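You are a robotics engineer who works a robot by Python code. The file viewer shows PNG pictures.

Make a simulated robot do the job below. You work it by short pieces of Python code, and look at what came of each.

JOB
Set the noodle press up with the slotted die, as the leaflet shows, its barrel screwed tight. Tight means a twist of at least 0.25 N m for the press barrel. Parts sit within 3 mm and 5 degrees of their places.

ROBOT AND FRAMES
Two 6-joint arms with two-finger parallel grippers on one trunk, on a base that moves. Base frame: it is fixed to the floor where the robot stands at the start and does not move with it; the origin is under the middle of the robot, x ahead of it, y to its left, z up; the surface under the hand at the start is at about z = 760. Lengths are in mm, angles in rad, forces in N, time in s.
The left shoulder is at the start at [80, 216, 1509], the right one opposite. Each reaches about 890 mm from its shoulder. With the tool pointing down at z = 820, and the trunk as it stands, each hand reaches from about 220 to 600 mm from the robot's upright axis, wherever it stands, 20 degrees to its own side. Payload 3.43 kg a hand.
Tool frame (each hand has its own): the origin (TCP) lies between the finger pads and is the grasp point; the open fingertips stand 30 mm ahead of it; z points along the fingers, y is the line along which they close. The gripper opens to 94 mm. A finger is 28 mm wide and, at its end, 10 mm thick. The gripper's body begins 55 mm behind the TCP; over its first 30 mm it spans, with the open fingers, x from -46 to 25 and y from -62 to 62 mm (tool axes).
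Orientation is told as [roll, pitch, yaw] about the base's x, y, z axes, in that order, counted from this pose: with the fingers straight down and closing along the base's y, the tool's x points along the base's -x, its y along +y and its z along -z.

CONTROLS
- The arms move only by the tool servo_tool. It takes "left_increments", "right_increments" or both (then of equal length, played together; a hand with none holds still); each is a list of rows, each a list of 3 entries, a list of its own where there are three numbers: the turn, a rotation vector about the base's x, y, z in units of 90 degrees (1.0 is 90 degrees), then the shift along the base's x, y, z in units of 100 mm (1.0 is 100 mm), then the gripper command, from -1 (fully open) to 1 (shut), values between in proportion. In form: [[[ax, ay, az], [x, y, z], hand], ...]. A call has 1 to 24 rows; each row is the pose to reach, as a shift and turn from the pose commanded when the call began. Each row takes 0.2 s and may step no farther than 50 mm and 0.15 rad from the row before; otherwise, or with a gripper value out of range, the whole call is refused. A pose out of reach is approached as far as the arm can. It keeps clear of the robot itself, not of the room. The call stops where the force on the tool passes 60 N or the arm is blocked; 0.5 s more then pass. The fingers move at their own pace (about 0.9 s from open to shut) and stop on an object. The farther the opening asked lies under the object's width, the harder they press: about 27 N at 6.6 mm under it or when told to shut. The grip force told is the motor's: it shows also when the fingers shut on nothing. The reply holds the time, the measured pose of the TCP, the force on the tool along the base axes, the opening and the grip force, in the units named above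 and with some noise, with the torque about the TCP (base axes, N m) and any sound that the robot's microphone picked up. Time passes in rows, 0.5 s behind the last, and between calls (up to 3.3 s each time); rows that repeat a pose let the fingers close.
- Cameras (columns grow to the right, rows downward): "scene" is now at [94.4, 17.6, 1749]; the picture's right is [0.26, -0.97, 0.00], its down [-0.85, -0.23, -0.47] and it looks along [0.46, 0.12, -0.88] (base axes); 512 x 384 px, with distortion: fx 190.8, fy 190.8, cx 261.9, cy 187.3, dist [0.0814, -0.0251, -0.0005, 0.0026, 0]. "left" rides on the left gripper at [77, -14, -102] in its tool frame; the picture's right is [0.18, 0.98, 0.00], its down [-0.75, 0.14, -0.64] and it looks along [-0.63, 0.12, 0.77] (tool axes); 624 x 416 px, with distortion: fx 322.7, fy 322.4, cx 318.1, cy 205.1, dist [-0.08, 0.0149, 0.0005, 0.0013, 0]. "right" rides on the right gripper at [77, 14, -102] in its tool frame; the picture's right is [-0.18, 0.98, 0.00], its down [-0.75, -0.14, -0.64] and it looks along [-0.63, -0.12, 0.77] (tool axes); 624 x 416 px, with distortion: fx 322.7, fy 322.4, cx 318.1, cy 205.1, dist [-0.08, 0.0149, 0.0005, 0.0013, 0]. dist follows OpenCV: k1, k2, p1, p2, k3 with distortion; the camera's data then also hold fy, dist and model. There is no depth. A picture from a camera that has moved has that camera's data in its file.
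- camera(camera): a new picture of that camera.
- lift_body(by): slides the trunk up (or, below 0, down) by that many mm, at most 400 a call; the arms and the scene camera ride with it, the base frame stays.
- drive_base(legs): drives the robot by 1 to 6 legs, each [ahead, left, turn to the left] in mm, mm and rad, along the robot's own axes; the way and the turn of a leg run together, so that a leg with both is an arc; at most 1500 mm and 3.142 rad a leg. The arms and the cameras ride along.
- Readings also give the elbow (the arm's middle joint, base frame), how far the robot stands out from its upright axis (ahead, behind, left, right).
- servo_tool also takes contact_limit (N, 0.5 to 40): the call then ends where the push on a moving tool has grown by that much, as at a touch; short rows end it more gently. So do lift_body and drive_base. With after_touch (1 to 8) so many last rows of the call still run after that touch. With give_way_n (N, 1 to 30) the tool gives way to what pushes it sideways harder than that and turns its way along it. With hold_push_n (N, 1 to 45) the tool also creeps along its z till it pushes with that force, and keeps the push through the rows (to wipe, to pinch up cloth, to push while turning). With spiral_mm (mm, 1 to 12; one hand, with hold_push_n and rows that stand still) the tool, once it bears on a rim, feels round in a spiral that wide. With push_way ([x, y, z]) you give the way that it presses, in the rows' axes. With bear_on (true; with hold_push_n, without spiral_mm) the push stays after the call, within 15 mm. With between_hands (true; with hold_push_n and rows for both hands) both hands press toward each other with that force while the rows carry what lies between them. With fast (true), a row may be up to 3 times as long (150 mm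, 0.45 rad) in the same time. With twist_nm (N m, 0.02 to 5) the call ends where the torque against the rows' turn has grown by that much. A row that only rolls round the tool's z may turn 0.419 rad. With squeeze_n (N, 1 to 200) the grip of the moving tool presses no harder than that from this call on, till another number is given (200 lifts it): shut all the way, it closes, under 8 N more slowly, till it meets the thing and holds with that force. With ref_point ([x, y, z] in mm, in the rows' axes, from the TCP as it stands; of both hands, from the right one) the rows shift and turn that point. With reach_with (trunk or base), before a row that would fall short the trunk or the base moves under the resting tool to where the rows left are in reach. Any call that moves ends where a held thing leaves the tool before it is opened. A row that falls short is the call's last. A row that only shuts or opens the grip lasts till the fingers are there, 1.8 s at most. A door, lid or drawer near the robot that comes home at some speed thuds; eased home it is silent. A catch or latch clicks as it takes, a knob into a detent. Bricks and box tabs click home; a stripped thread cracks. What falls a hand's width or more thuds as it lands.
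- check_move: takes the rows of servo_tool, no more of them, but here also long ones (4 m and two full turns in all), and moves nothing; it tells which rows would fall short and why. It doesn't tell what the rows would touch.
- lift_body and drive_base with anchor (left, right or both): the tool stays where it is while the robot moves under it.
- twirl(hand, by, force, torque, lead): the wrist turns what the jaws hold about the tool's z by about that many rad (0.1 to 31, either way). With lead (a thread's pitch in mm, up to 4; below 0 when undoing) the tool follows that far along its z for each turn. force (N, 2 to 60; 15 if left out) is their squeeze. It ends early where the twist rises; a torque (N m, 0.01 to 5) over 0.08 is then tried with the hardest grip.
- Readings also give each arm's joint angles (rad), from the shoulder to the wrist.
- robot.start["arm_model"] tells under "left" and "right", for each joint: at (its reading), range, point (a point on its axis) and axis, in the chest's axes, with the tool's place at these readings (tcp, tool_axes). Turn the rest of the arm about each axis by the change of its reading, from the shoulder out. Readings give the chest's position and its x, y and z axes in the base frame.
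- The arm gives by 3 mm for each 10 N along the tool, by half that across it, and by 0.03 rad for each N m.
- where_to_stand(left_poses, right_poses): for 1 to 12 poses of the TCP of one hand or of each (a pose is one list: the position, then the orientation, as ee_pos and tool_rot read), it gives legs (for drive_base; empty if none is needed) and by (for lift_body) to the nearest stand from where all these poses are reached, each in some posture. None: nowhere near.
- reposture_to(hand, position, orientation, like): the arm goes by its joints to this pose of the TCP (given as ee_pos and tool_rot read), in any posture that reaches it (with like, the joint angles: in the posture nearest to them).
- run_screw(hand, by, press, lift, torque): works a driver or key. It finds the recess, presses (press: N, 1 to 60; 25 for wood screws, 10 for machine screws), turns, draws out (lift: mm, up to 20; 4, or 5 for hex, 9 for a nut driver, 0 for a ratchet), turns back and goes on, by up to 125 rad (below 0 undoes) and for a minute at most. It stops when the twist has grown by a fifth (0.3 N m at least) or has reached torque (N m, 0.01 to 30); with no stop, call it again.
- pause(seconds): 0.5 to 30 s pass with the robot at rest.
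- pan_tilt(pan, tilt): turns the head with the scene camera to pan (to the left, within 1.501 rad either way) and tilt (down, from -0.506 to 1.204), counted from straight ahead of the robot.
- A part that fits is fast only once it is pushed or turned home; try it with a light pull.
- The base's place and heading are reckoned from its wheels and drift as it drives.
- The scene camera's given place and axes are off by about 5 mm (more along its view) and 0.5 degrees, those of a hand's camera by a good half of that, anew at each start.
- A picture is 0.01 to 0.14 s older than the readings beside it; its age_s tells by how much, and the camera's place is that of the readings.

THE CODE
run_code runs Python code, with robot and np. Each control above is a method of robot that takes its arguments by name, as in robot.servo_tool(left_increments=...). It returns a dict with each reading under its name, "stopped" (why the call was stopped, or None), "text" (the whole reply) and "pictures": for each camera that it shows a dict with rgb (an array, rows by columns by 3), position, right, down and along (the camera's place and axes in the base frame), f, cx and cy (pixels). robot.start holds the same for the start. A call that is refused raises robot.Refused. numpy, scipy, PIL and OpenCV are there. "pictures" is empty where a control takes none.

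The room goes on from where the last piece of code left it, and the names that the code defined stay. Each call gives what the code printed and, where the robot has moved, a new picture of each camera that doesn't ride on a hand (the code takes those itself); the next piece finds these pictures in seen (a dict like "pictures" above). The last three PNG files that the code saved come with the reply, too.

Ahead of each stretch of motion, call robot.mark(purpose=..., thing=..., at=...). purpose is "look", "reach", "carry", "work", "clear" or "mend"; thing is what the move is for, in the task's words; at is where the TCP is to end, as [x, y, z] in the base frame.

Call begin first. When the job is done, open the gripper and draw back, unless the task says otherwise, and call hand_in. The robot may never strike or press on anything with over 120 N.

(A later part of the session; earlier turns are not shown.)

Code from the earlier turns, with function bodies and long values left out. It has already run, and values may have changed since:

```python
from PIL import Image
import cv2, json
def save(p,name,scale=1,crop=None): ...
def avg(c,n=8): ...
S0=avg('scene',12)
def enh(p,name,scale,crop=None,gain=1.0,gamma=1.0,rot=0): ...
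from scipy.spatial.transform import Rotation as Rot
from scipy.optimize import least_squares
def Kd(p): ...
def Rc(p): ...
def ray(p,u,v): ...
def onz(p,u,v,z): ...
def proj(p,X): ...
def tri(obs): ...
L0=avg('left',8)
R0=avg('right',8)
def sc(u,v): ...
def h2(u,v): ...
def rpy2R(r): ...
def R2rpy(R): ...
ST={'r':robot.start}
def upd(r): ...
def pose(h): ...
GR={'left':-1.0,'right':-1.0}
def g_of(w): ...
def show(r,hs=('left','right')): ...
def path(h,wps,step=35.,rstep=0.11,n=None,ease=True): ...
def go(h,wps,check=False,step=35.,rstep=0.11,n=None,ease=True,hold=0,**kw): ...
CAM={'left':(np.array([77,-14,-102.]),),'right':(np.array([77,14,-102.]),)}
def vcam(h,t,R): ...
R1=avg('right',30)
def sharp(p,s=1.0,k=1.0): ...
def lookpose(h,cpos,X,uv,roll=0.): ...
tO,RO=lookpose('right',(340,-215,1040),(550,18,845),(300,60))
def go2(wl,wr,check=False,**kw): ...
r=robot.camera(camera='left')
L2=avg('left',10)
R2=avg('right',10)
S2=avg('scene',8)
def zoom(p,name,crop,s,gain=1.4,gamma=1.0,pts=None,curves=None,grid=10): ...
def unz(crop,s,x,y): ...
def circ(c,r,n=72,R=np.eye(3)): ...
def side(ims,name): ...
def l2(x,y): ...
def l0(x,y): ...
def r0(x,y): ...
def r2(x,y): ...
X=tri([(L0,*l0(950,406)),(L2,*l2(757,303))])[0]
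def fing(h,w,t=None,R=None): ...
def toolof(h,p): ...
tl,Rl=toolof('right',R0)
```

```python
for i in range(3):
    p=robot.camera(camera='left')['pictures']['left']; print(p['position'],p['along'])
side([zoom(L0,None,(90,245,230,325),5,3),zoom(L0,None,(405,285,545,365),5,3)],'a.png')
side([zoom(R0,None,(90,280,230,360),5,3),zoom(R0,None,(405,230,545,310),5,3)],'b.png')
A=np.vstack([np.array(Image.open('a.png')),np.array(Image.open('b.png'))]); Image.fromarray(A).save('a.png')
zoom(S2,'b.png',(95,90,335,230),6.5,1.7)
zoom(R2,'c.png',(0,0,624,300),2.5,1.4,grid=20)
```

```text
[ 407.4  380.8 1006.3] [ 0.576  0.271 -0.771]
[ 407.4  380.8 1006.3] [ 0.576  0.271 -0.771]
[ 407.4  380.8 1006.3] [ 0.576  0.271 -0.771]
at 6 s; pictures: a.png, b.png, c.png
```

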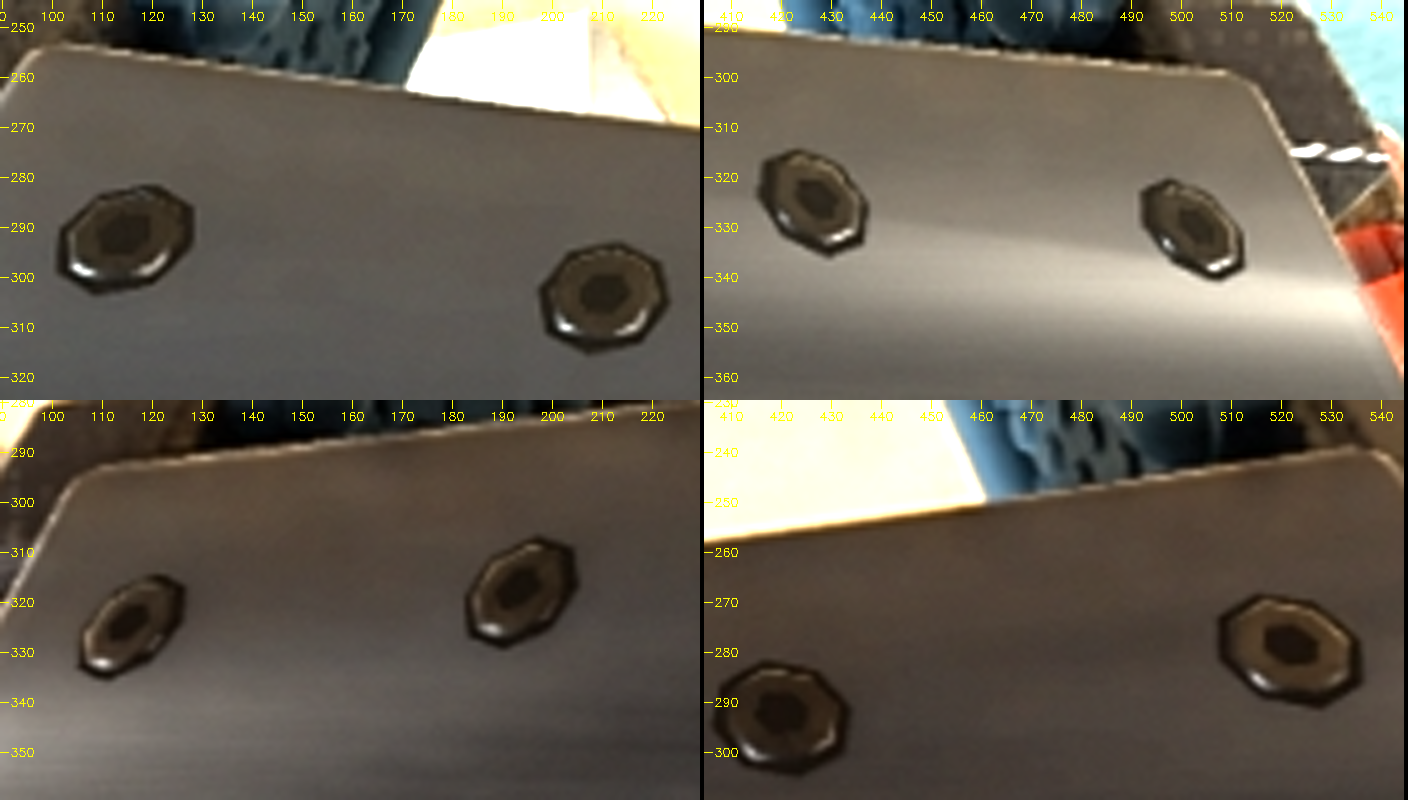

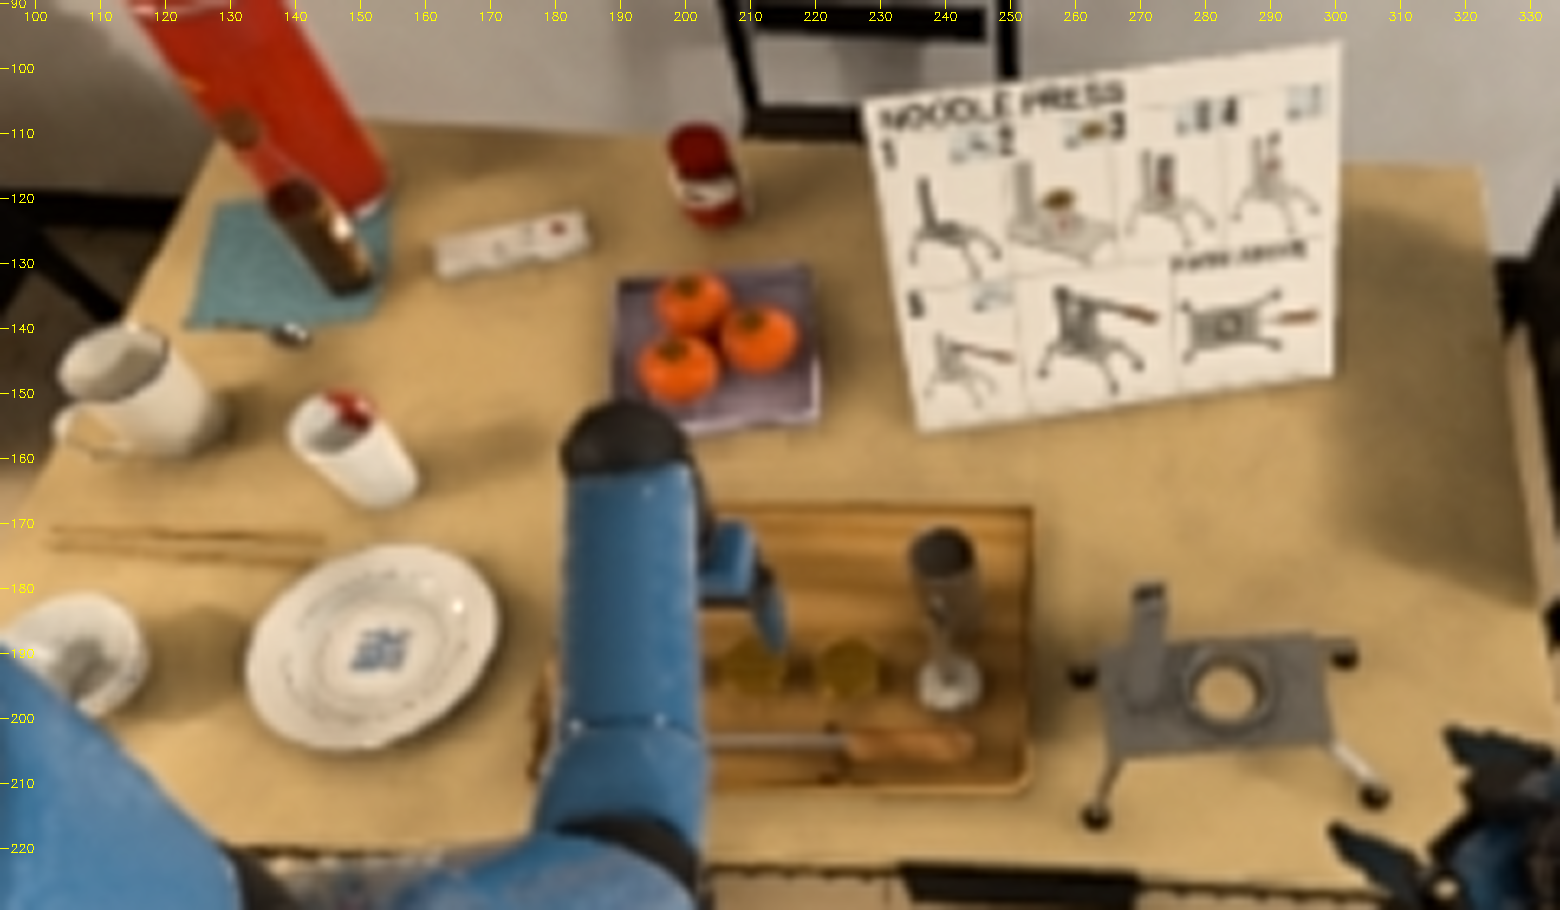

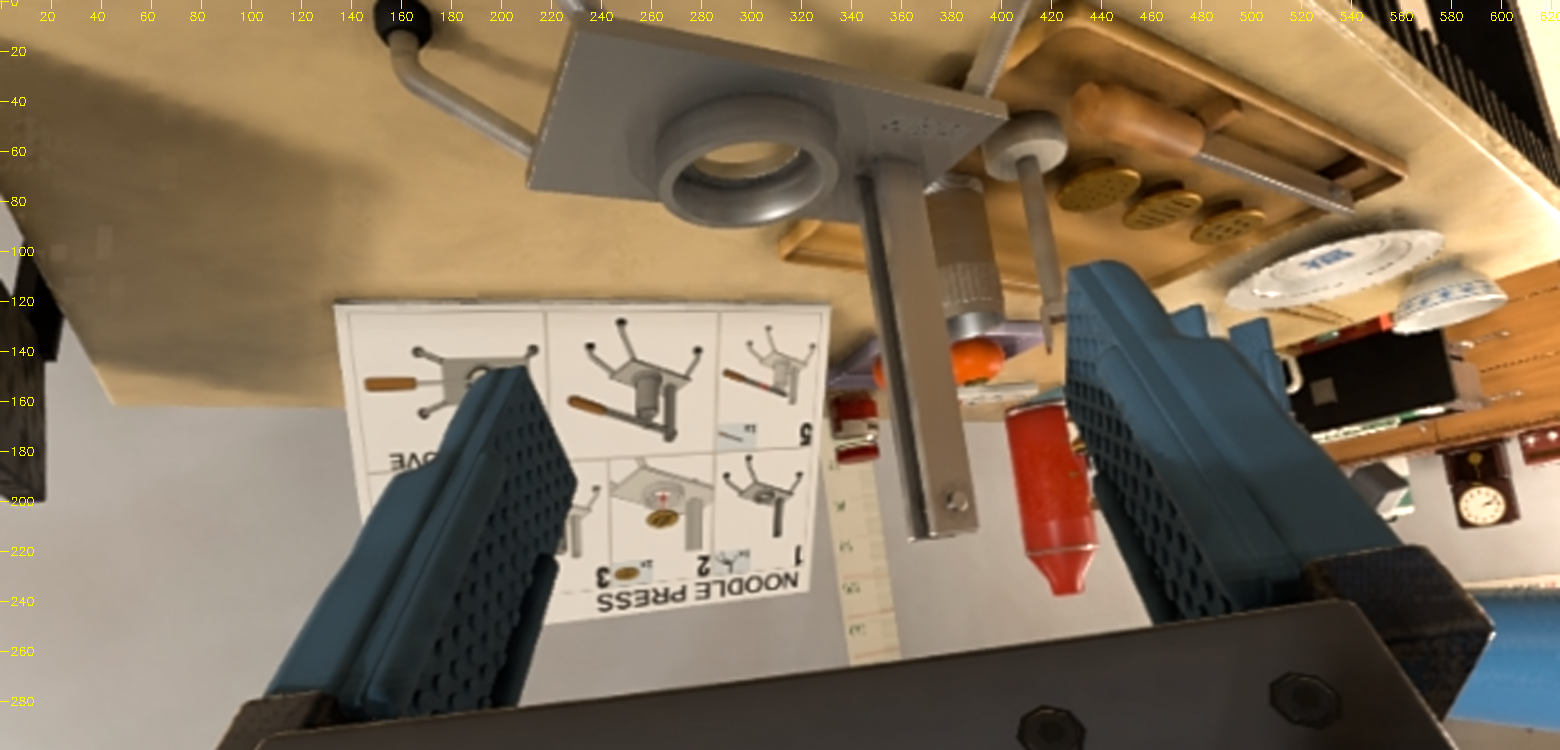

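```python
def r1(x,y): return unz((120,0),4.5,1574-x,1169-y)
def s2(x,y): return unz((95,90),6.5,x,y)
V={'L0':('left',L0),'L2':('left',L2),'R0':('right',R0),'R1':('right',R1),'R2':('right',R2),'S0':('scene',S0),'S2':('scene',S2)}
OB={
'dslot':{'L0':l0(950,406),'L2':l2(757,303),'R2':(464.3,84.7),'S0':sc(460,381)},
'd7':{'L0':l0(1245,371),'L2':l2(1049,340),'R2':(490.6,91.4),'S0':sc(315,385)},
'dfine':{'L0':l0(689,423),'L2':l2(476,252),'R2':(439.2,76.9),'S2':s2(848,668)},
'c1':{'R0':r0(903,140),'R2':r2(510,932),'S2':s2(1113,757)},
'c2':{'R0':r0(241,513),'R2':r2(1200,1073),'S2':s2(1335,740)},
'c3':{'R0':r0(427,770),'R2':r2(1277,819),'S2':s2(1313,632)},
'ffr':{'R0':r0(340,712),'R2':r2(1475,1085),'S2':s2(1345,657)},
'fnr':{'R0':r0(113,415),'S2':s2(1375,796)},
'ffl':{'L0':l0(150,470),'S2':s2(1082,676)},
'lf1':{'R1':r1(504,962),'R2':r2(1003,558),'S2':s2(1043,373)},
'lf2':{'R1':r1(738,1020),'R2':r2(1126,603),'S2':s2(1112,388),'L2':l2(81,765)},
'lf3':{'R1':r1(818,938),'R2':r2(1175,565),'S2':s2(1137,365),'L2':l2(24,805)},
'lf4':{'R1':r1(971,911),'R2':r2(1267,558)},
'lf5':{'R1':r1(1257,868),'R2':r2(1452,556)},
'lf6':{'R1':r1(1227,701),'R2':r2(1441,458)},
'ldie':{'R1':r1(552,424),'R2':r2(1060,288),'S2':s2(1059,200)},
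'lbl':{'R1':r1(98,1143),'R2':r2(792,628),'S2':s2(918,432),'L0':h2(415,495),'R0':r0(1460,810)},
'lbr':{'R1':r1(1460,966),'R2':r2(1585,632),'S2':s2(1334,376)},
'fu':{'L0':h2(1003,188),'R2':(529.7,103.7),'S2':s2(381,651)},
'ltip':{'L0':l0(1388,75),'L2':l2(1333,113)},
'ltip2':{'L0':l0(1390,106),'L2':l2(1322,145)},
}
TO=[] # view, kind, params, uv
for v,uvs in (('L0',[(114.6,291.8),(210.6,303.4),(427.2,324.4),(502.6,329.8)]),('R0',[(115.2,324.0),(193.2,317.2),(420.0,292.2),(521.8,278.8)])):
    for k,uv in enumerate(uvs): TO.append((v,'screw',k,uv))
for v,w,uvs in (('L0',94.3,[(204.3,118.3),(206.0,170.5),(416.7,153.7),(397.0,198.3)]),('L2',80.2,[(220.8,120.8),(220.3,172.5),(402.3,150.6),(384.3,196.5)]),('R0',94.2,[(209.3,145.7),(230.8,192),(426.2,106.7),(425.8,162.5)])):
    for (sx,sy),uv in zip([(1,-1),(-1,-1),(1,1),(-1,1)],uvs): TO.append((v,'tip',(sx,sy,w),uv))
# nominal mounts: keep the axes, use the mean offset
CAM['left']=(np.array([76.6,-14.3,-100.6]),CAM['left'][1],L0); CAM['right']=(np.array([76.3,14.6,-100.6]),CAM['right'][1],R0)
COR={'left':np.zeros(6),'right':np.zeros(6),'scene':np.zeros(6)}
def corr(h,p,c=None,j=None):
    c=COR[h] if c is None else c
    if j is not None: c=c+j
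    q=dict(p); W=Rc(p); q['position']=p['position']+W@c[:3]
    q['right'],q['down'],q['along']=(W@Rot.from_rotvec(c[3:]).as_matrix()).T; return q
def fproj(p,X):
    Xc=(np.atleast_2d(X)-p['position'])@np.array([p['right'],p['down'],p['along']]).T
    x=Xc[:,0]/Xc[:,2]; y=Xc[:,1]/Xc[:,2]; k1,k2,p1,p2,k3=p['dist']; r=x*x+y*y; d=1+k1*r+k2*r*r
    return np.c_[p['f']*(x*d+2*p1*x*y+p2*(r+2*x*x))+p['cx'],p['fy']*(y*d+p1*(r+2*y*y)+2*p2*x*y)+p['cy']]
JIT={}; PT={}
def BA(verbose=True):
    names=list(OB); vs=list(V); hs=['left','right','scene']
    X0=[tri([(V[v][1],*uv) for v,uv in OB[n].items()])[0] for n in names]
    x0=np.r_[np.zeros(18),np.zeros(6*len(vs)),[25,-65,22,45,14,0],np.ravel(X0)]
    TL={v:toolof(V[v][0],V[v][1]) for v in vs if V[v][0]!='scene'}
    def un(x): return x[:18].reshape(3,6),x[18:18+6*len(vs)].reshape(-1,6),x[18+6*len(vs):24+6*len(vs)],x[24+6*len(vs):].reshape(-1,3)
    def f(x,det=False):
        C,J,G,X=un(x); res=[];lab=[]
        cam={v:corr(V[v][0],V[v][1],C[hs.index(V[v][0])],J[i]) for i,v in enumerate(vs)}
        cam0={v:corr(V[v][0],V[v][1],C[hs.index(V[v][0])]) for v in set(t[0] for t in TO)}
        for n,Xn in zip(names,X):
            for v,uv in OB[n].items(): res.append((fproj(cam[v],Xn)[0]-uv)/0.6); lab.append((n,v))
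        for v,k,a,uv in TO:
            q=np.array([G[0],[-G[3],-G[2],G[2],G[3]][a],G[1]]) if k=='screw' else np.array([a[0]*G[4],a[1]*(a[2]+G[5])/2,30])
            t,R=TL[v]; res.append((fproj(cam0[v],t+R@q)[0]-uv)/0.6); lab.append((k,a,v))
        if det: return res,lab
        pr=[C[0]/([3]*3+[.006]*3),C[1]/([3]*3+[.006]*3),C[2]/([6]*3+[.01]*3),(J/([.5]*3+[.0015]*3)).ravel(),[(G[0]-25)/2,(G[4]-14)/.5,G[5]/.7]]
        return np.concatenate([np.ravel(res)]+pr)
    s=least_squares(f,x0,loss='soft_l1',f_scale=2,x_scale='jac')
    C,J,G,X=un(s.x)
    for h,c in zip(hs,C): COR[h]=c
    for v,j in zip(vs,J): JIT[v]=j
    for n,x in zip(names,X): PT[n]=x
    if verbose:
        print('cost',s.cost,'G',G)
        for h in hs: print(h,COR[h][:3],np.degrees(COR[h][3:]))
        for v in vs: print(v,JIT[v][:3],np.degrees(JIT[v][3:]))
        res,lab=f(s.x,True)
        print([(l,(r*.6).round(1).tolist()) for r,l in zip(res,lab) if np.linalg.norm(r)*.6>1.0])
        for n in names: print(n,PT[n])
def CV(v): return corr(V[v][0],V[v][1],None,JIT.get(v))
BA()
```

```text
cost 17.976239200207782 G [ 24.516 -63.761  21.439  39.048  13.553   0.992]
left [ 3.225 -3.48   1.013] [0.137 0.396 0.185]
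right [-1.907 -1.253  4.133] [-0.326  0.213  0.392]
scene [ 0.923 -0.994  0.706] [ 0.257  0.468 -0.149]
L0 [-0.165 -0.241 -0.352] [ 0.042 -0.037 -0.031]
L2 [0.08  0.298 0.317] [-0.039 -0.002  0.031]
R0 [-0.075  0.49   0.146] [-0.077  0.006 -0.018]
R1 [ 0.028 -0.224  0.012] [ 0.05  -0.     0.015]
R2 [ 0.339 -0.071 -0.142] [-0.01   0.015  0.008]
S0 [ 0.    -0.013  0.   ] [0.007 0.    0.002]
S2 [0.006 0.006 0.005] [-0.002  0.01  -0.006]
[(('tip', (-1, 1, 94.2), 'R0'), [-0.4, -1.0])]
dslot [500.603 418.001 781.729]
d7 [474.098 503.387 782.171]
dfine [518.53  338.983 782.682]
c1 [469.393  90.637 848.328]
c2 [531.499 -76.388 847.492]
c3 [623.489 -42.903 848.368]
ffr [656.474 -79.098 761.877]
fnr [ 527.868 -124.088  767.085]
ffl [574.534 142.312 762.137]
lf1 [863.231 260.595 800.318]
lf2 [882.504 193.637 778.067]
lf3 [903.194 173.643 796.059]
lf4 [923.519 130.567 798.799]
lf5 [964.542  49.557 797.373]
lf6 [986.377  60.615 842.062]
ldie [950.628 267.98  940.322]
lbl [791.226 369.167 763.406]
lbr [971.228 -10.869 765.211]
fu [434.858 738.811 765.337]
ltip [387.173 524.212 795.091]
ltip2 [394.117 526.351 796.739]
at 6 s; pictures: none, as the robot has not moved
```

```python
X,e=tri([(CV('R0'),*r0(604,545)),(CV('R2'),*r2(923,826))]); print(X,e)
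cs=[circ(X,38),circ(X,31),circ(X-[0,0,17],38),circ(X-[0,0,17],24)]
side([zoom(CV('R0'),None,(325,88,418,178),8,2,curves=cs),zoom(CV('R2'),None,(255,30,345,100),9,2,curves=cs)],'a.png')
side([zoom(CV('R0'),None,(325,88,418,178),8,2.2),zoom(CV('R2'),None,(255,30,345,100),9,2.2)],'b.png')
D=PT['dslot']
side([zoom(CV('L2'),None,(255,70,355,165),7,curves=[circ(D,28),circ(D-[0,0,4],28)]),zoom(CV('R2'),None,(440,65,490,100),14,curves=[circ(D,28),circ(D-[0,0,4],28),circ(D-[0,0,16],14)])],'c.png')
```

```text
[549.2    14.535 864.849] [0.6, 0.6]
at 6 s; pictures: a.png, b.png, c.png
```

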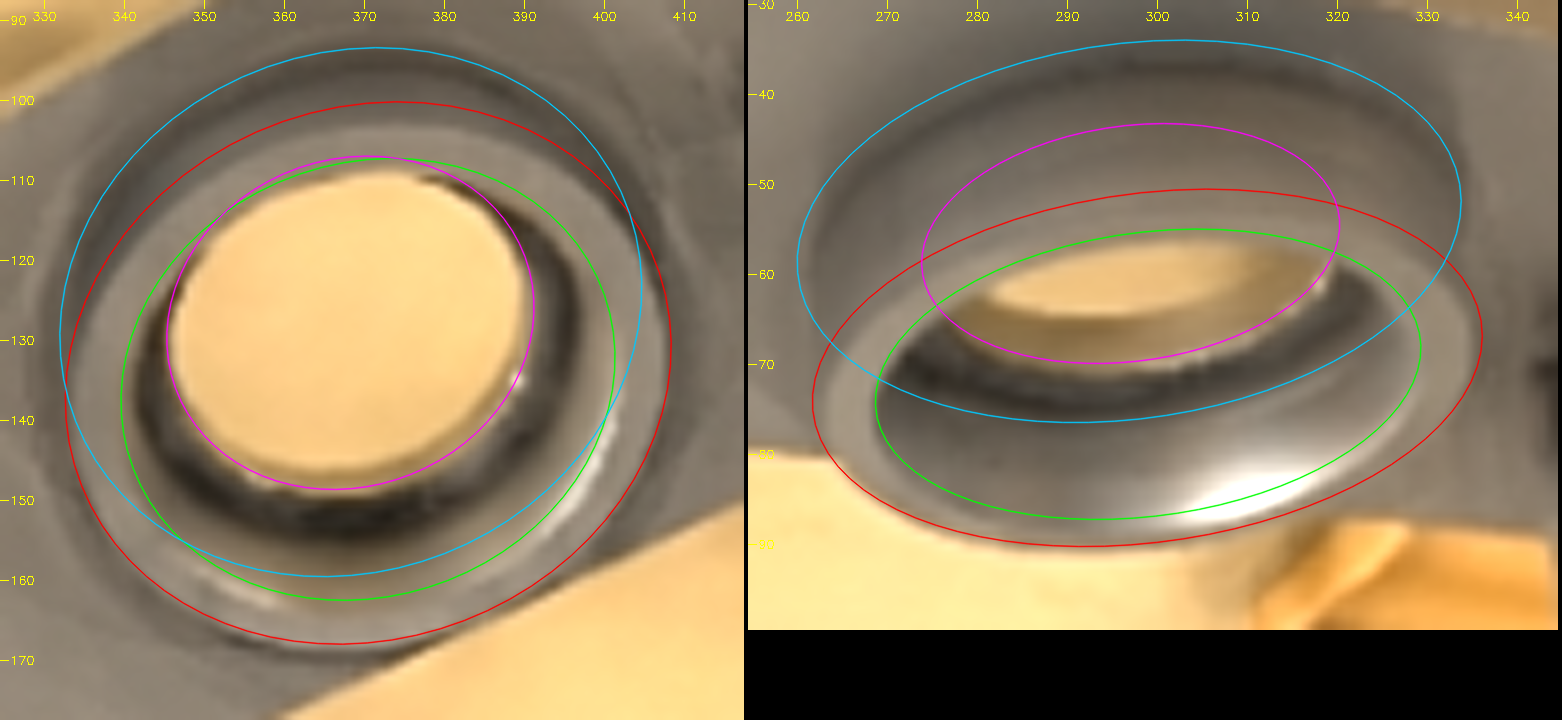

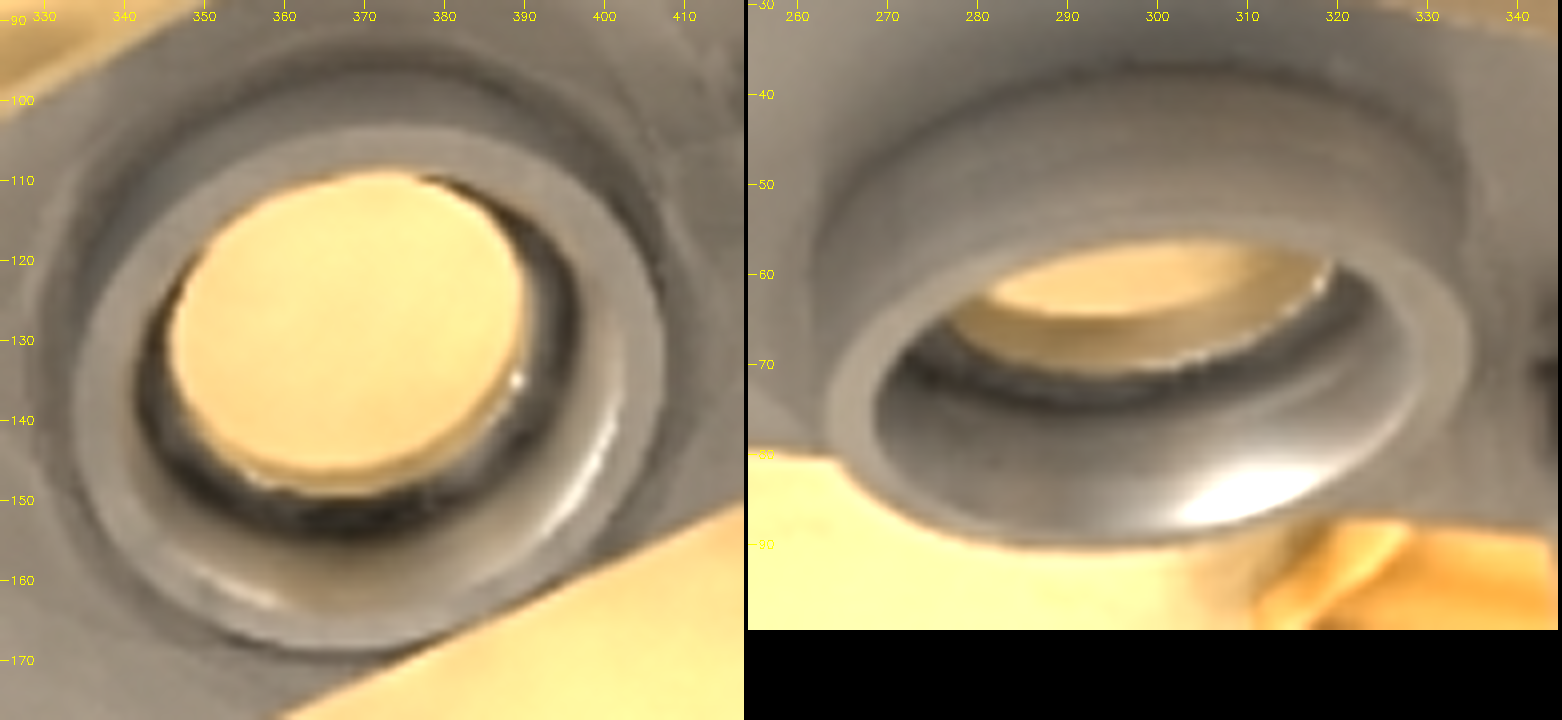

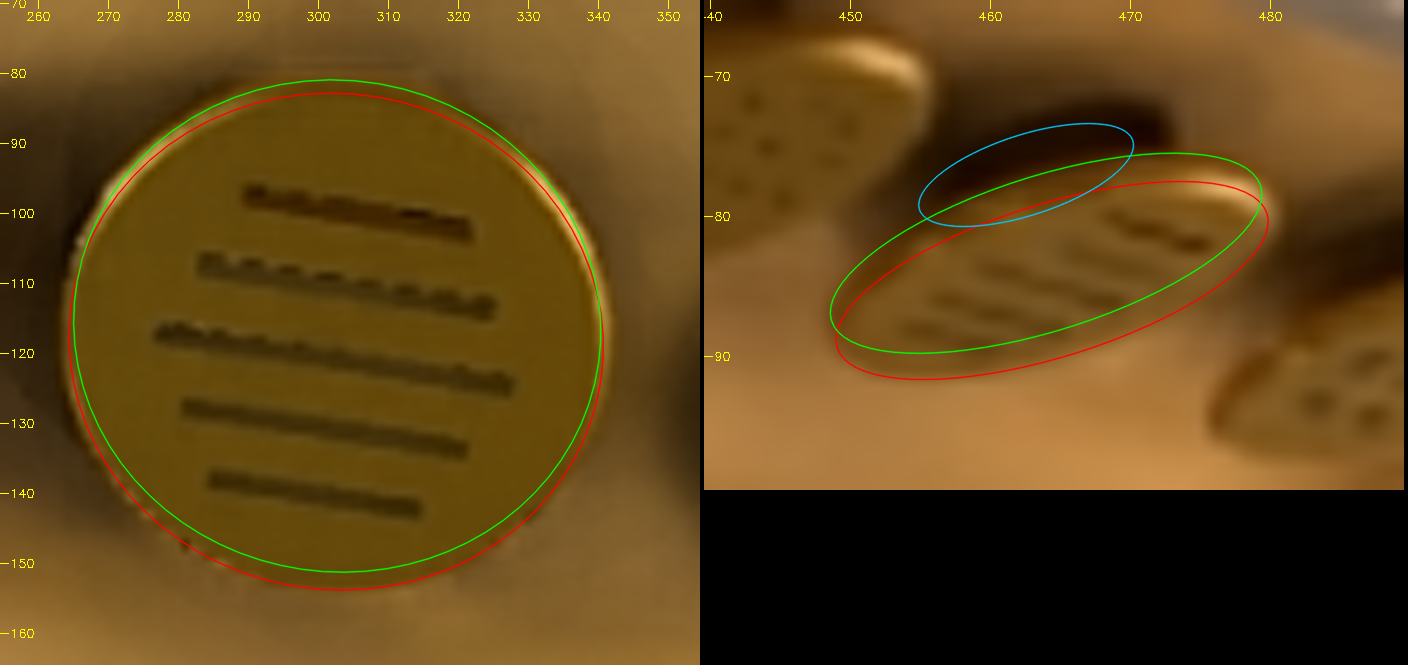

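```python
a=onz(CV('L2'),276.6,117,782); b=onz(CV('L2'),327.8,124.7,782); d=b-a; yawD=np.arctan2(d[1],d[0])-np.pi/2; print(yawD)
robot.mark(purpose='reach',thing='slotted die',at=[500.6,418,806])
go('left',[((500.6,418,828),rpy2R((0,0,yawD)),-0.40)],step=25)
L3=avg('left',8); R3=avg('right',6)
V['L3']=('left',L3)
print(toolof('left',L3)[0],R2rpy(toolof('left',L3)[1]))
t,R=toolof('left',L3)
zoom(CV('L3'),'a.png',(190,60,440,230),6,1.6,curves=[circ(D,28.7),circ(D-[0,0,4],28.7)]+fing('left',ST['r']['left_width']+1,t,R))
zoom(corr('right',R3,None,JIT['R2']),'b.png',(420,55,520,135),12,curves=[circ(D,28.7)]+fing('left',ST['r']['left_width']+1,t,R))
```

```text
0.26731993232001905
t 7.1 stopped None
left [499.8 418.9 828. ] [-0.005 -0.008  0.268] F [ 0.5 -0.1  0.3] T [0.   0.03 0.02] w 66.4 g 0.0 q [ 0.454  0.449  0.     0.7    0.009 -1.141 -0.188]
[499.48  419.475 828.959] [-0.004 -0.007  0.269]
at 7 s; pictures: scene, a.png, b.png
```

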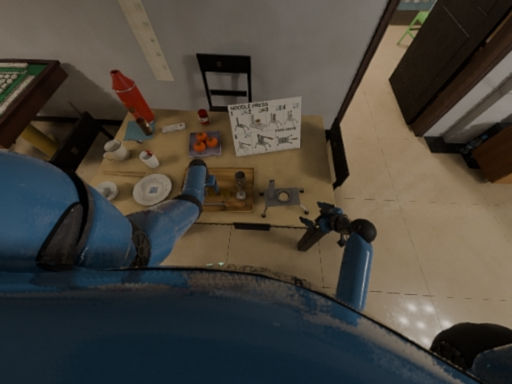

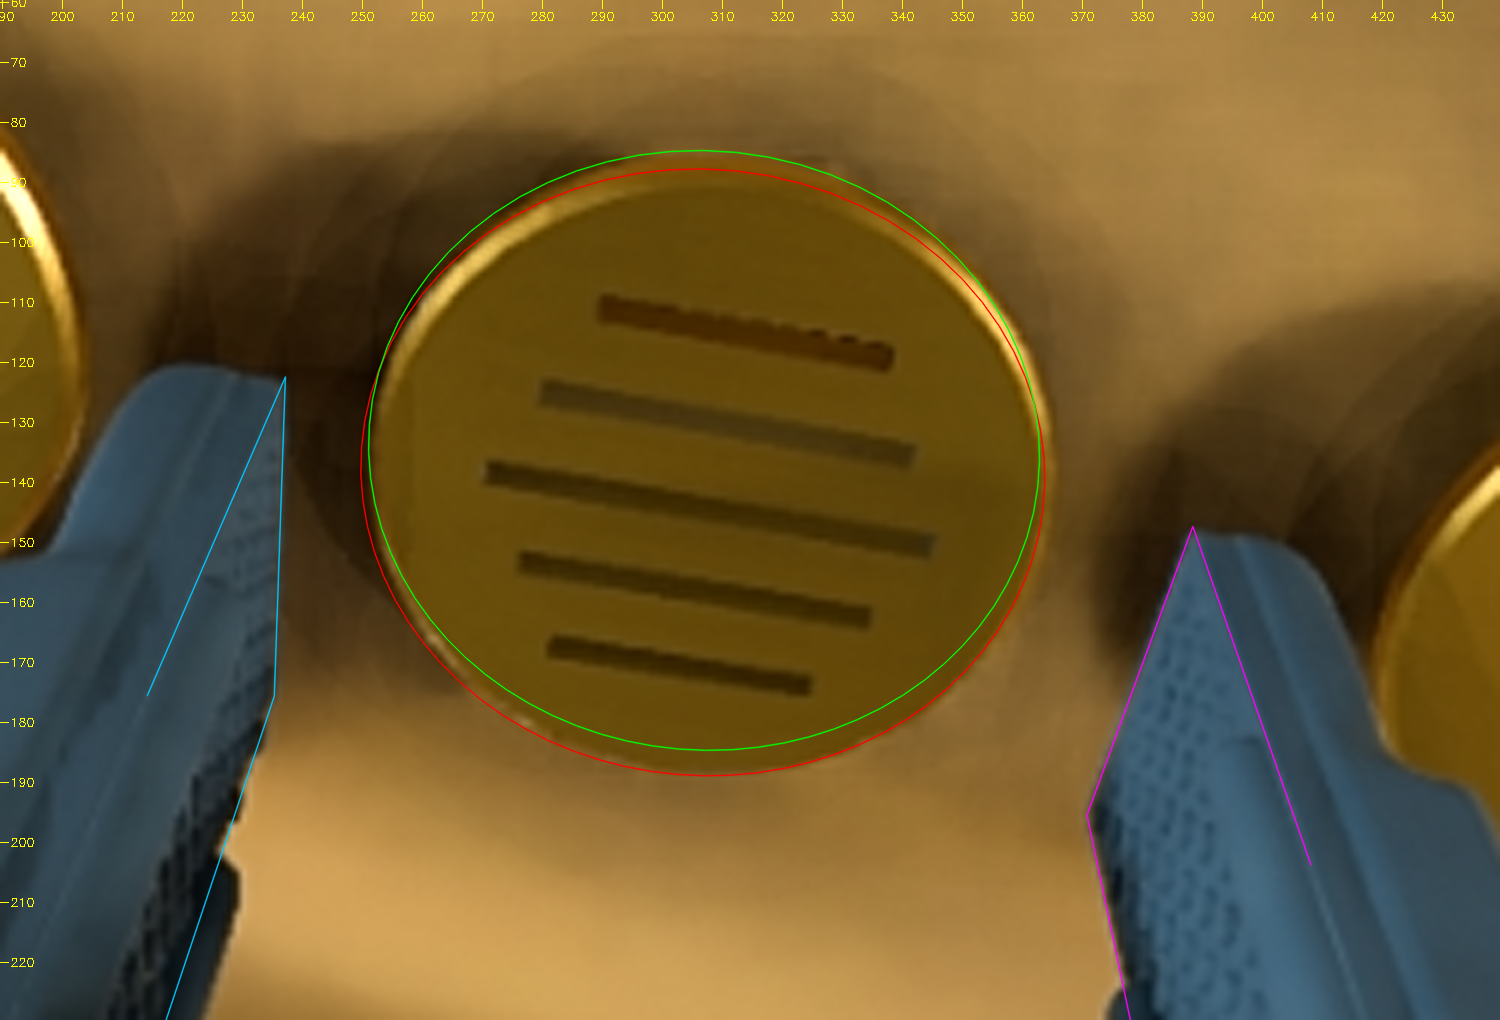

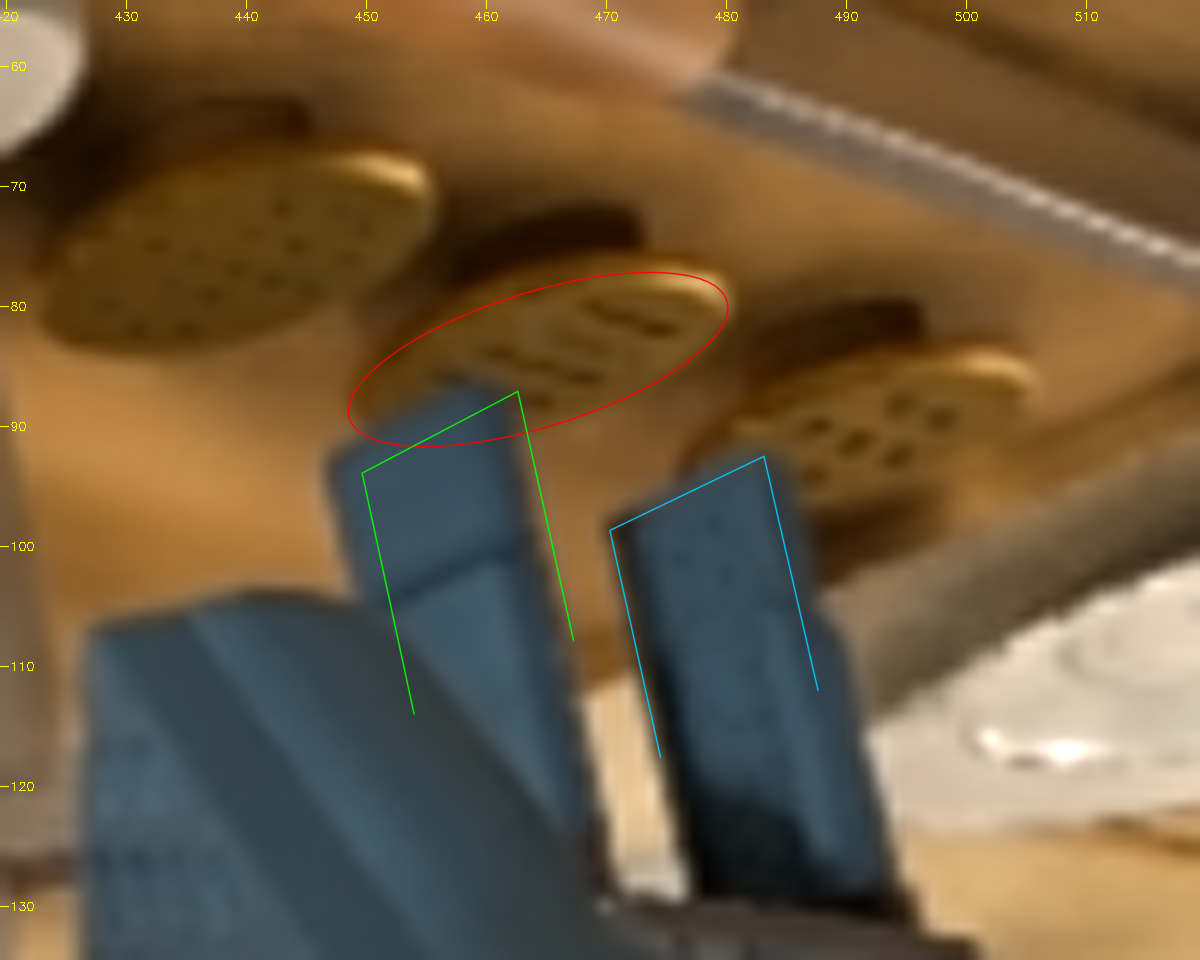

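```python
OB['sa']={'L0':(221.5,103.0),'L2':(276.6,117),'L3':(270.5,138.3)}
OB['sb']={'L0':(252.5,99.8),'L2':(327.8,124.7),'L3':(345.2,150.7)}
BA(False); D=(PT['sa']+PT['sb'])/2; print(D,PT['sa'],PT['sb'],JIT['L3'])
def sync(h,p=None):
    p=p or robot.camera(camera=h)['pictures'][h]
    t,R=toolof(h,p); ST['r']=dict(ST['r']); ST['r'][h+'_ee_pos']=t; ST['r'][h+'_tool_rot']=R2rpy(R); return t,R
sync('left')
tg=np.array([D[0],D[1],D[2]-6.5+30])
go('left',[(tg,rpy2R((0,0,yawD)),-0.40)],n=3)
L4=avg('left',6); t,R=sync('left',L4); print(t,R2rpy(R),'die in tool',R.T@(D-t))
zoom(corr('left',L4),'a.png',(190,60,440,230),6,1.6,curves=[circ(D,28.7),circ(D-[0,0,4],28.7)]+fing('left',ST['r']['left_width']+1,t,R))
R3=avg('right',6)
zoom(corr('right',R3,None,JIT['R2']),'b.png',(420,55,520,135),12,curves=[circ(D,28.7)]+fing('left',ST['r']['left_width']+1,t,R))
```

```text
[500.139 418.201 783.033] [505.259 399.917 782.808] [495.02  436.484 783.258] [-0.331 -0.075 -0.008  0.    -0.    -0.   ]
t 8.2 stopped None
left [500.5 418.3 806. ] [0.005 0.003 0.269] F [ 0.4  0.6 -0.2] T [ 0.   -0.01  0.  ] w 66.4 g 0.0 q [ 0.447  0.585  0.     0.361 -0.003 -0.949 -0.176]
[501.63  419.505 806.601] [0.004 0.003 0.271] die in tool [ 1.705 -0.959 23.57 ]
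at 8 s; pictures: scene, a.png, b.png
```

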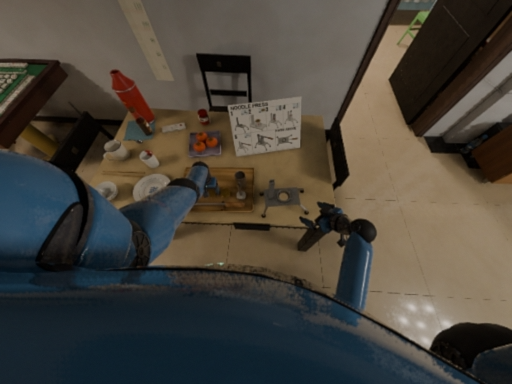

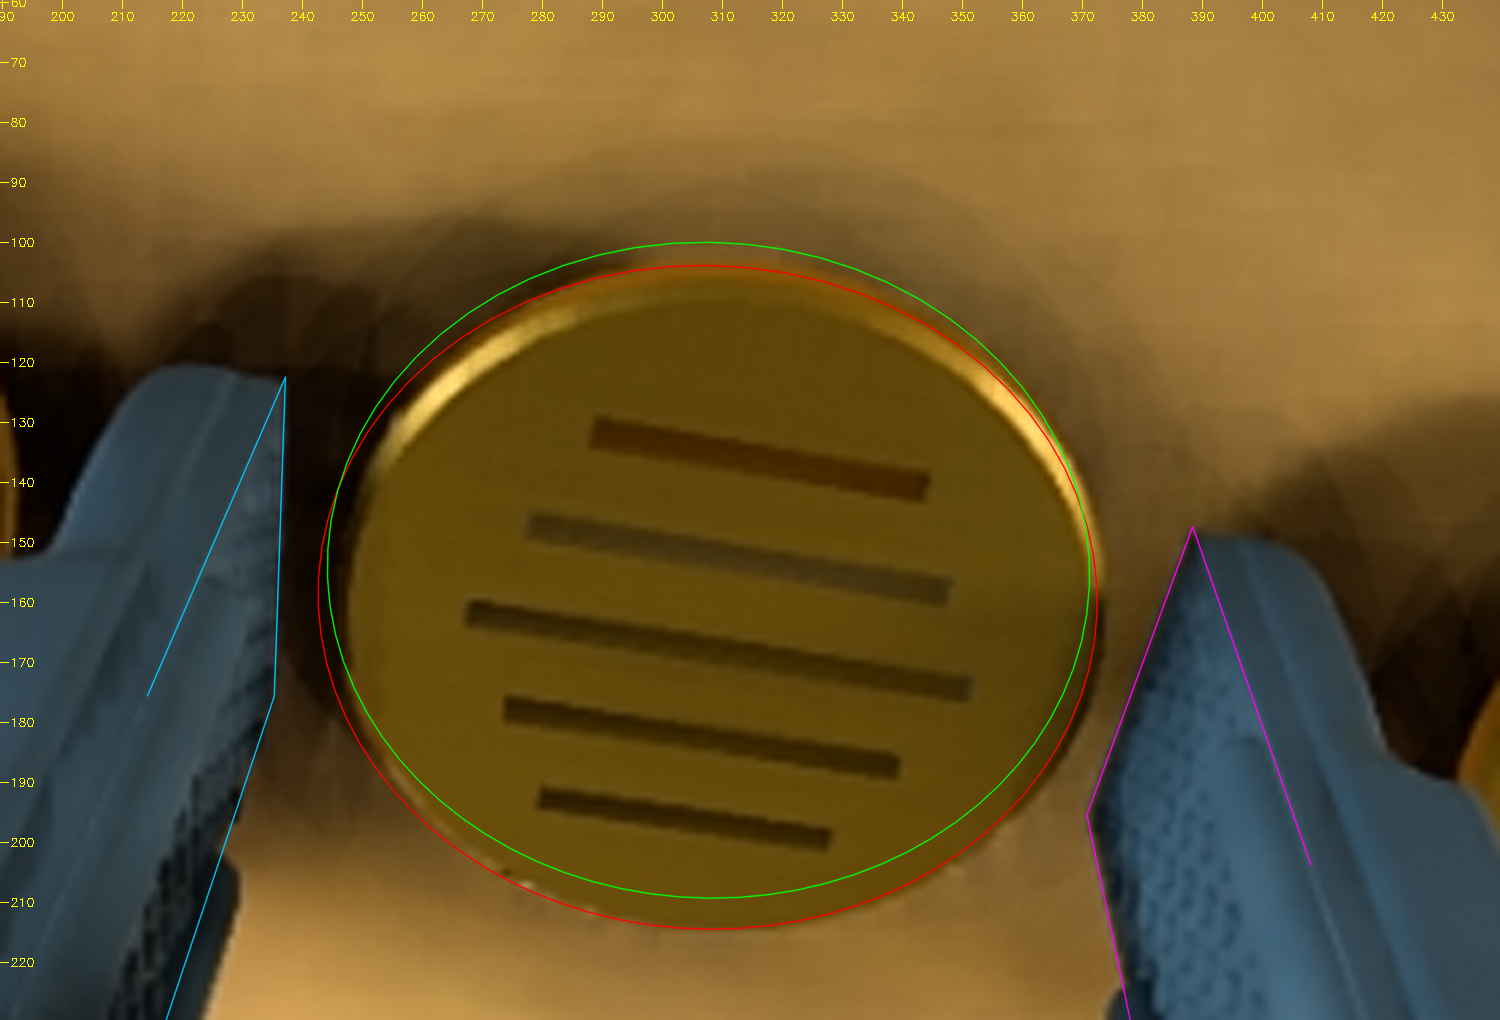

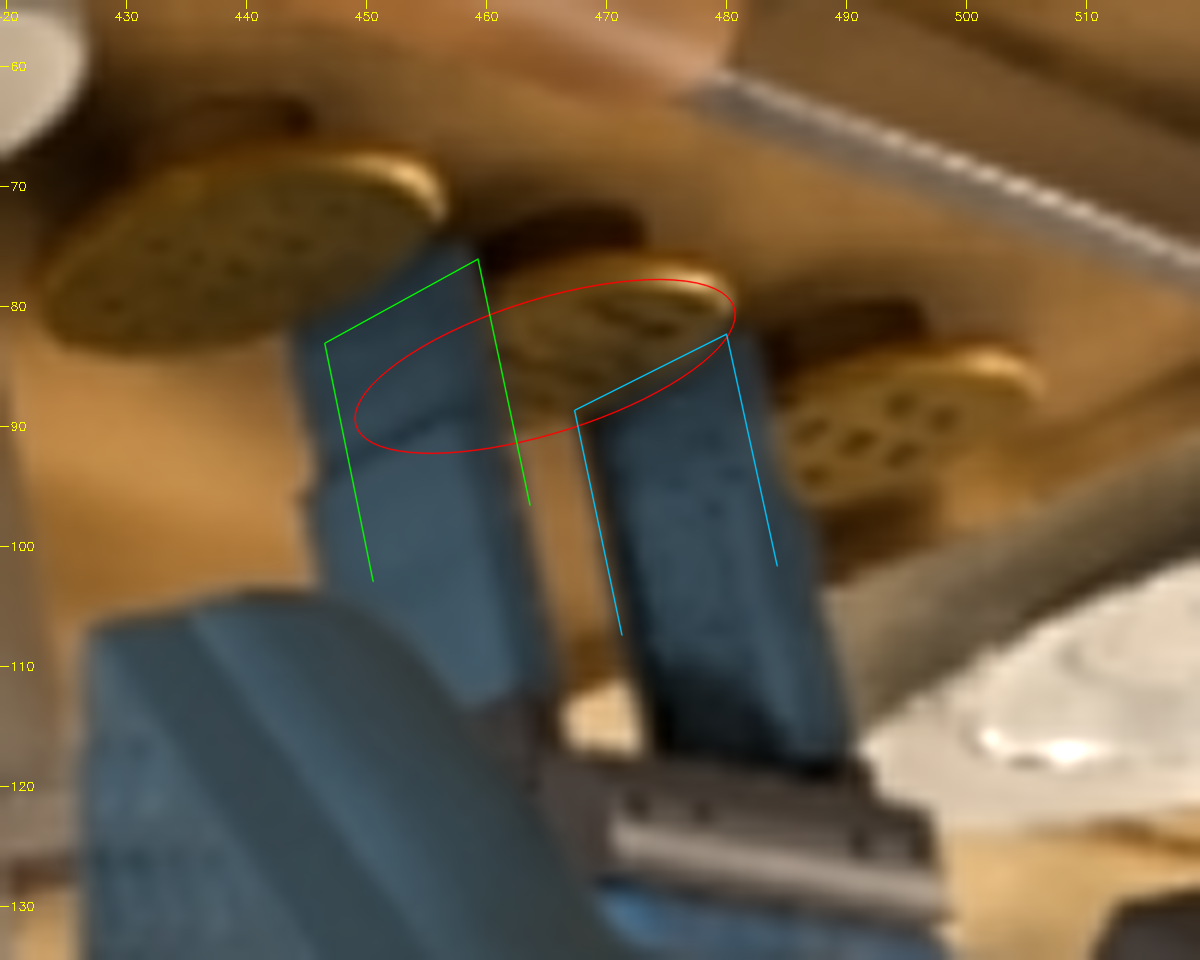

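```python
def slot_in_tool(p,ua,ub,Ls):
    t,R=toolof('left',p); q=corr('left',p)
    def pts(z):
        o=[]
        for uv in (ua,ub):
            c,w=ray(q,*uv); c=R.T@(c-t); w=R.T@w; o.append(c+w*(z-c[2])/w[2])
        return o
    s=least_squares(lambda z:np.linalg.norm(np.subtract(*pts(z[0])))-Ls,[25.]); return np.mean(pts(s.x[0]),0)
Ls=np.linalg.norm(PT['sa']-PT['sb']); print(Ls,slot_in_tool(L4,(267.5,161.7),(351.5,174.7),Ls),slot_in_tool(L3,(270.5,138.3),(345.2,150.7),Ls))
def grip(h,g,**kw):
    r=upd(robot.servo_tool(**{h+'_increments':[[[0,0,0],[0,0,0],g]]},**kw)); GR[h]=g; show(r,(h,)); return r
r=grip('left',1.0,squeeze_n=20)
L5=avg('left',6)
zoom(corr('left',L5),'a.png',(190,60,440,230),6,1.6)
```

```text
37.976782490984284 [ 0.932  0.331 23.117] [ 0.188 -0.747 45.538]
t 9.4 stopped None
left [500.3 417.9 805.8] [0.006 0.003 0.269] F [0.8 0.3 0.8] T [ 0.02  0.02 -0.02] w 56.7 g 18.5 q [ 0.445  0.583  0.     0.365 -0.003 -0.951 -0.175]
at 9 s; pictures: scene, a.png
```

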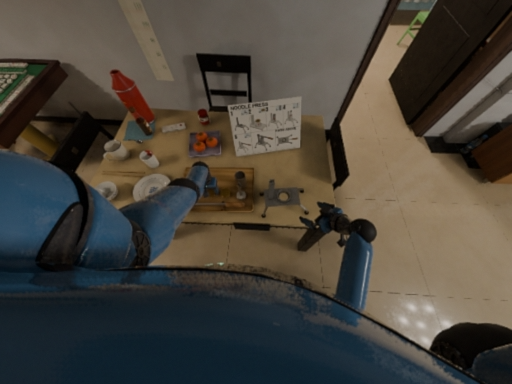

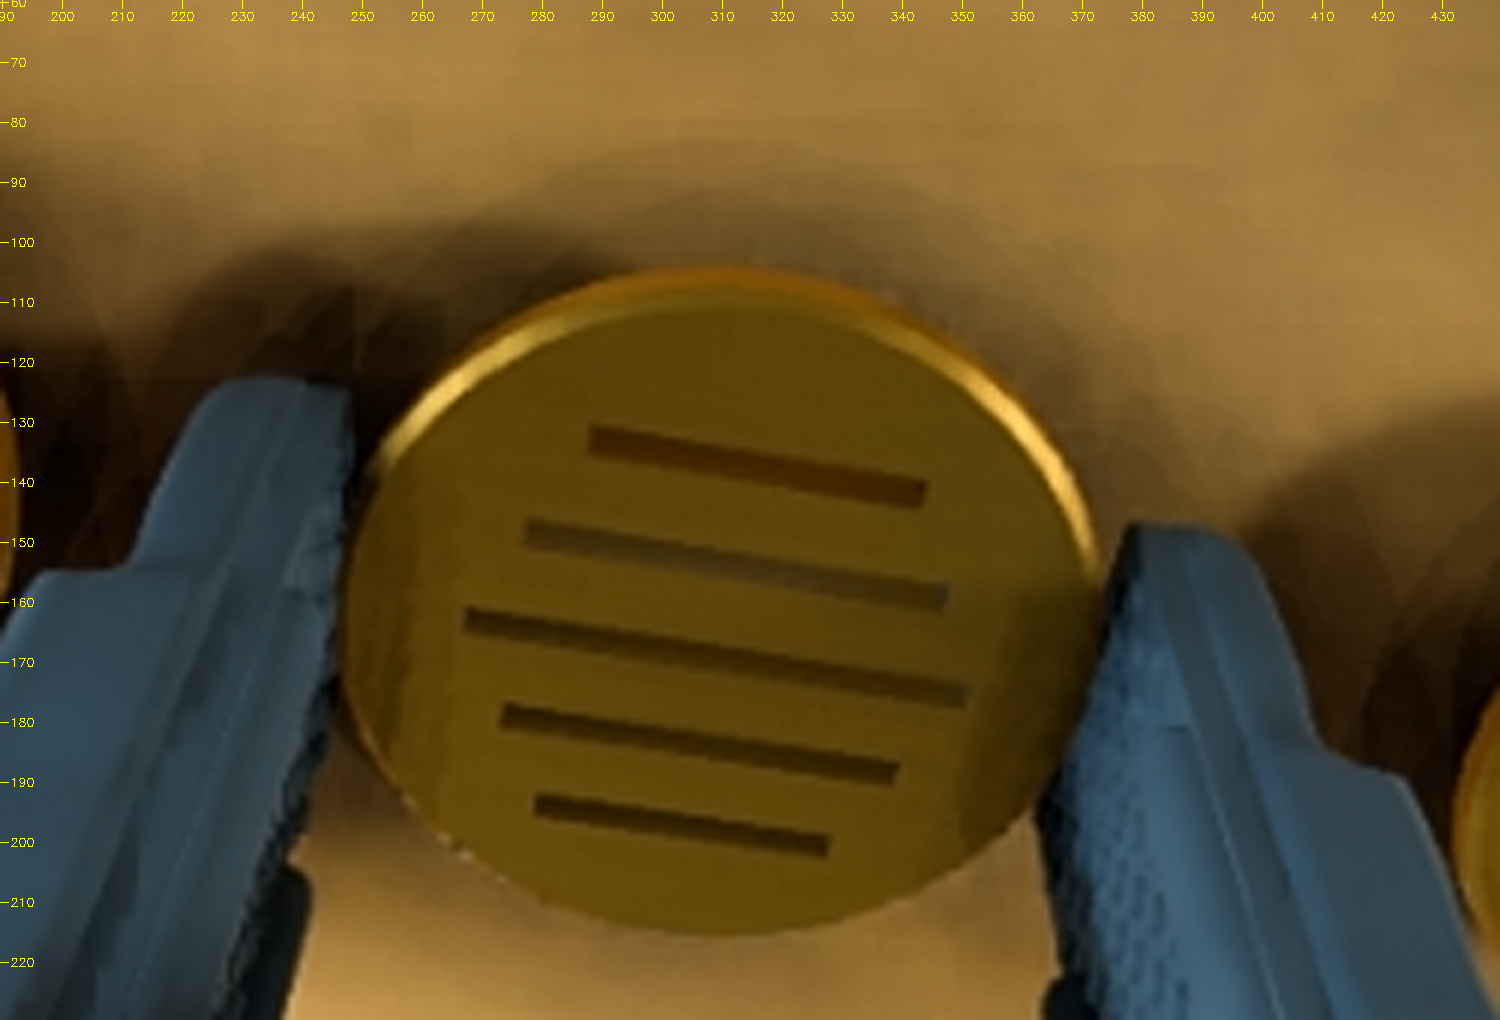

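```python
def onplane(p,uv,P0,n):
    o,w=ray(p,*uv); return o+w*np.dot(np.array(P0)-o,n)/np.dot(w,n)
def fitcirc(obs,x0,fixr=None,fixz=None):
    def f(x):
        z=x[2] if fixz is None else fixz; r=x[3] if fixr is None else fixr
        return np.concatenate([[np.hypot(*(onz(p,*uv,z)[:2]-x[:2]))-r for uv in uvs] for p,uvs in obs]+[1e-4*(x-x0)])
    s=least_squares(f,np.array(x0,float)); return s.x,np.abs(s.fun).max()
zA=lambda x,y:unz((325,88),8,x,y); zB=lambda x,y:unz((255,30),9,x-748,y)
SOCKOBS=[(CV('R0'),[zA(*q) for q in [(400,125),(300,137),(200,180),(110,275),(74,400),(100,510),(200,612),(340,650),(500,610),(610,510),(665,360),(640,265),(540,165)]]),
 (CV('R2'),[zB(*q) for q in [(828,415),(860,475),(950,528),(1080,550),(1250,522),(1390,455),(1470,345),(1440,280),(1350,232),(1200,213),(1000,252),(880,325)]])]
print(fitcirc(SOCKOBS,[549,15,865,37]))
ax=PT['c2']-PT['c1']; ax[2]=0; ax/=np.linalg.norm(ax); nx=np.array([-ax[1],ax[0],0]); print(ax,nx,np.linalg.norm(PT['c2']-PT['c1']),np.linalg.norm(PT['c3']-PT['c2']),(PT['c3']-PT['c2'])@ax)
SO=fitcirc(SOCKOBS,[549,15,865,37])[0][:3]
def st(X): d=np.array(X)-[SO[0],SO[1],0]; return np.array([d@ax,d@nx,d[2]])
def us(a,b,z): return np.array([SO[0],SO[1],0])+a*ax+b*nx+[0,0,z]
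for n in ('c1','c2','c3'): print(n,st(PT[n]))
R2c=CV('R2')
for q in [(648,858),(718,868)]: print('base',st(onz(R2c,*r2(*q),848)))
for q in [(648,858),(718,868),(554,266),(628,261),(588,316)]: print('near cheek',st(onplane(R2c,r2(*q),us(0,-11,0),nx)))
print('piston base',tri([(CV('L0'),*l0(400,412)),(CV('L2'),*l2(140,167)),(CV('R0'),*r0(1380,220)),(R2c,*r2(476,862))]))
print('piston top',onplane(R2c,r2(441,551),(530,250,0),[0.3,0.95,0]))
print('barrel top',tri([(CV('L0'),*l0(385,768)),(CV('L2'),*l2(75,578)),(CV('R0'),*r0(1560,578)),(CV('S2'),*s2(942,553))]))
zoom(R2c,'a.png',(335,50,435,230),6,1.6)
```

```text
(array([549.82 ,  14.616, 865.874,  36.382]), np.float64(1.3401826715042304))
[ 0.349 -0.937  0.   ] [0.937 0.349 0.   ] 178.22029373711155 97.91892391797478 0.6884606887517412
c1 [-99.378 -48.87  848.347]
c2 [ 78.84  -48.87  847.449]
c3 [ 79.528  49.042 848.335]
base [-84.128  -7.132 848.   ]
base [-61.03   -6.414 848.   ]
near cheek [-80.876 -11.    850.733]
near cheek [-57.58  -11.    851.232]
near cheek [ -79.301  -11.    1017.729]
near cheek [ -55.55   -11.    1017.072]
near cheek [ -70.808  -11.    1003.962]
piston base (array([528.971, 249.552, 784.328]), [0.8, 1.2, 0.1, 0.4])
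piston top [537.306 247.693 908.947]
barrel top (array([604.18 , 272.641, 863.558]), [3.2, 2.5, 0.4, 1.6])
at 9 s; pictures: a.png
```

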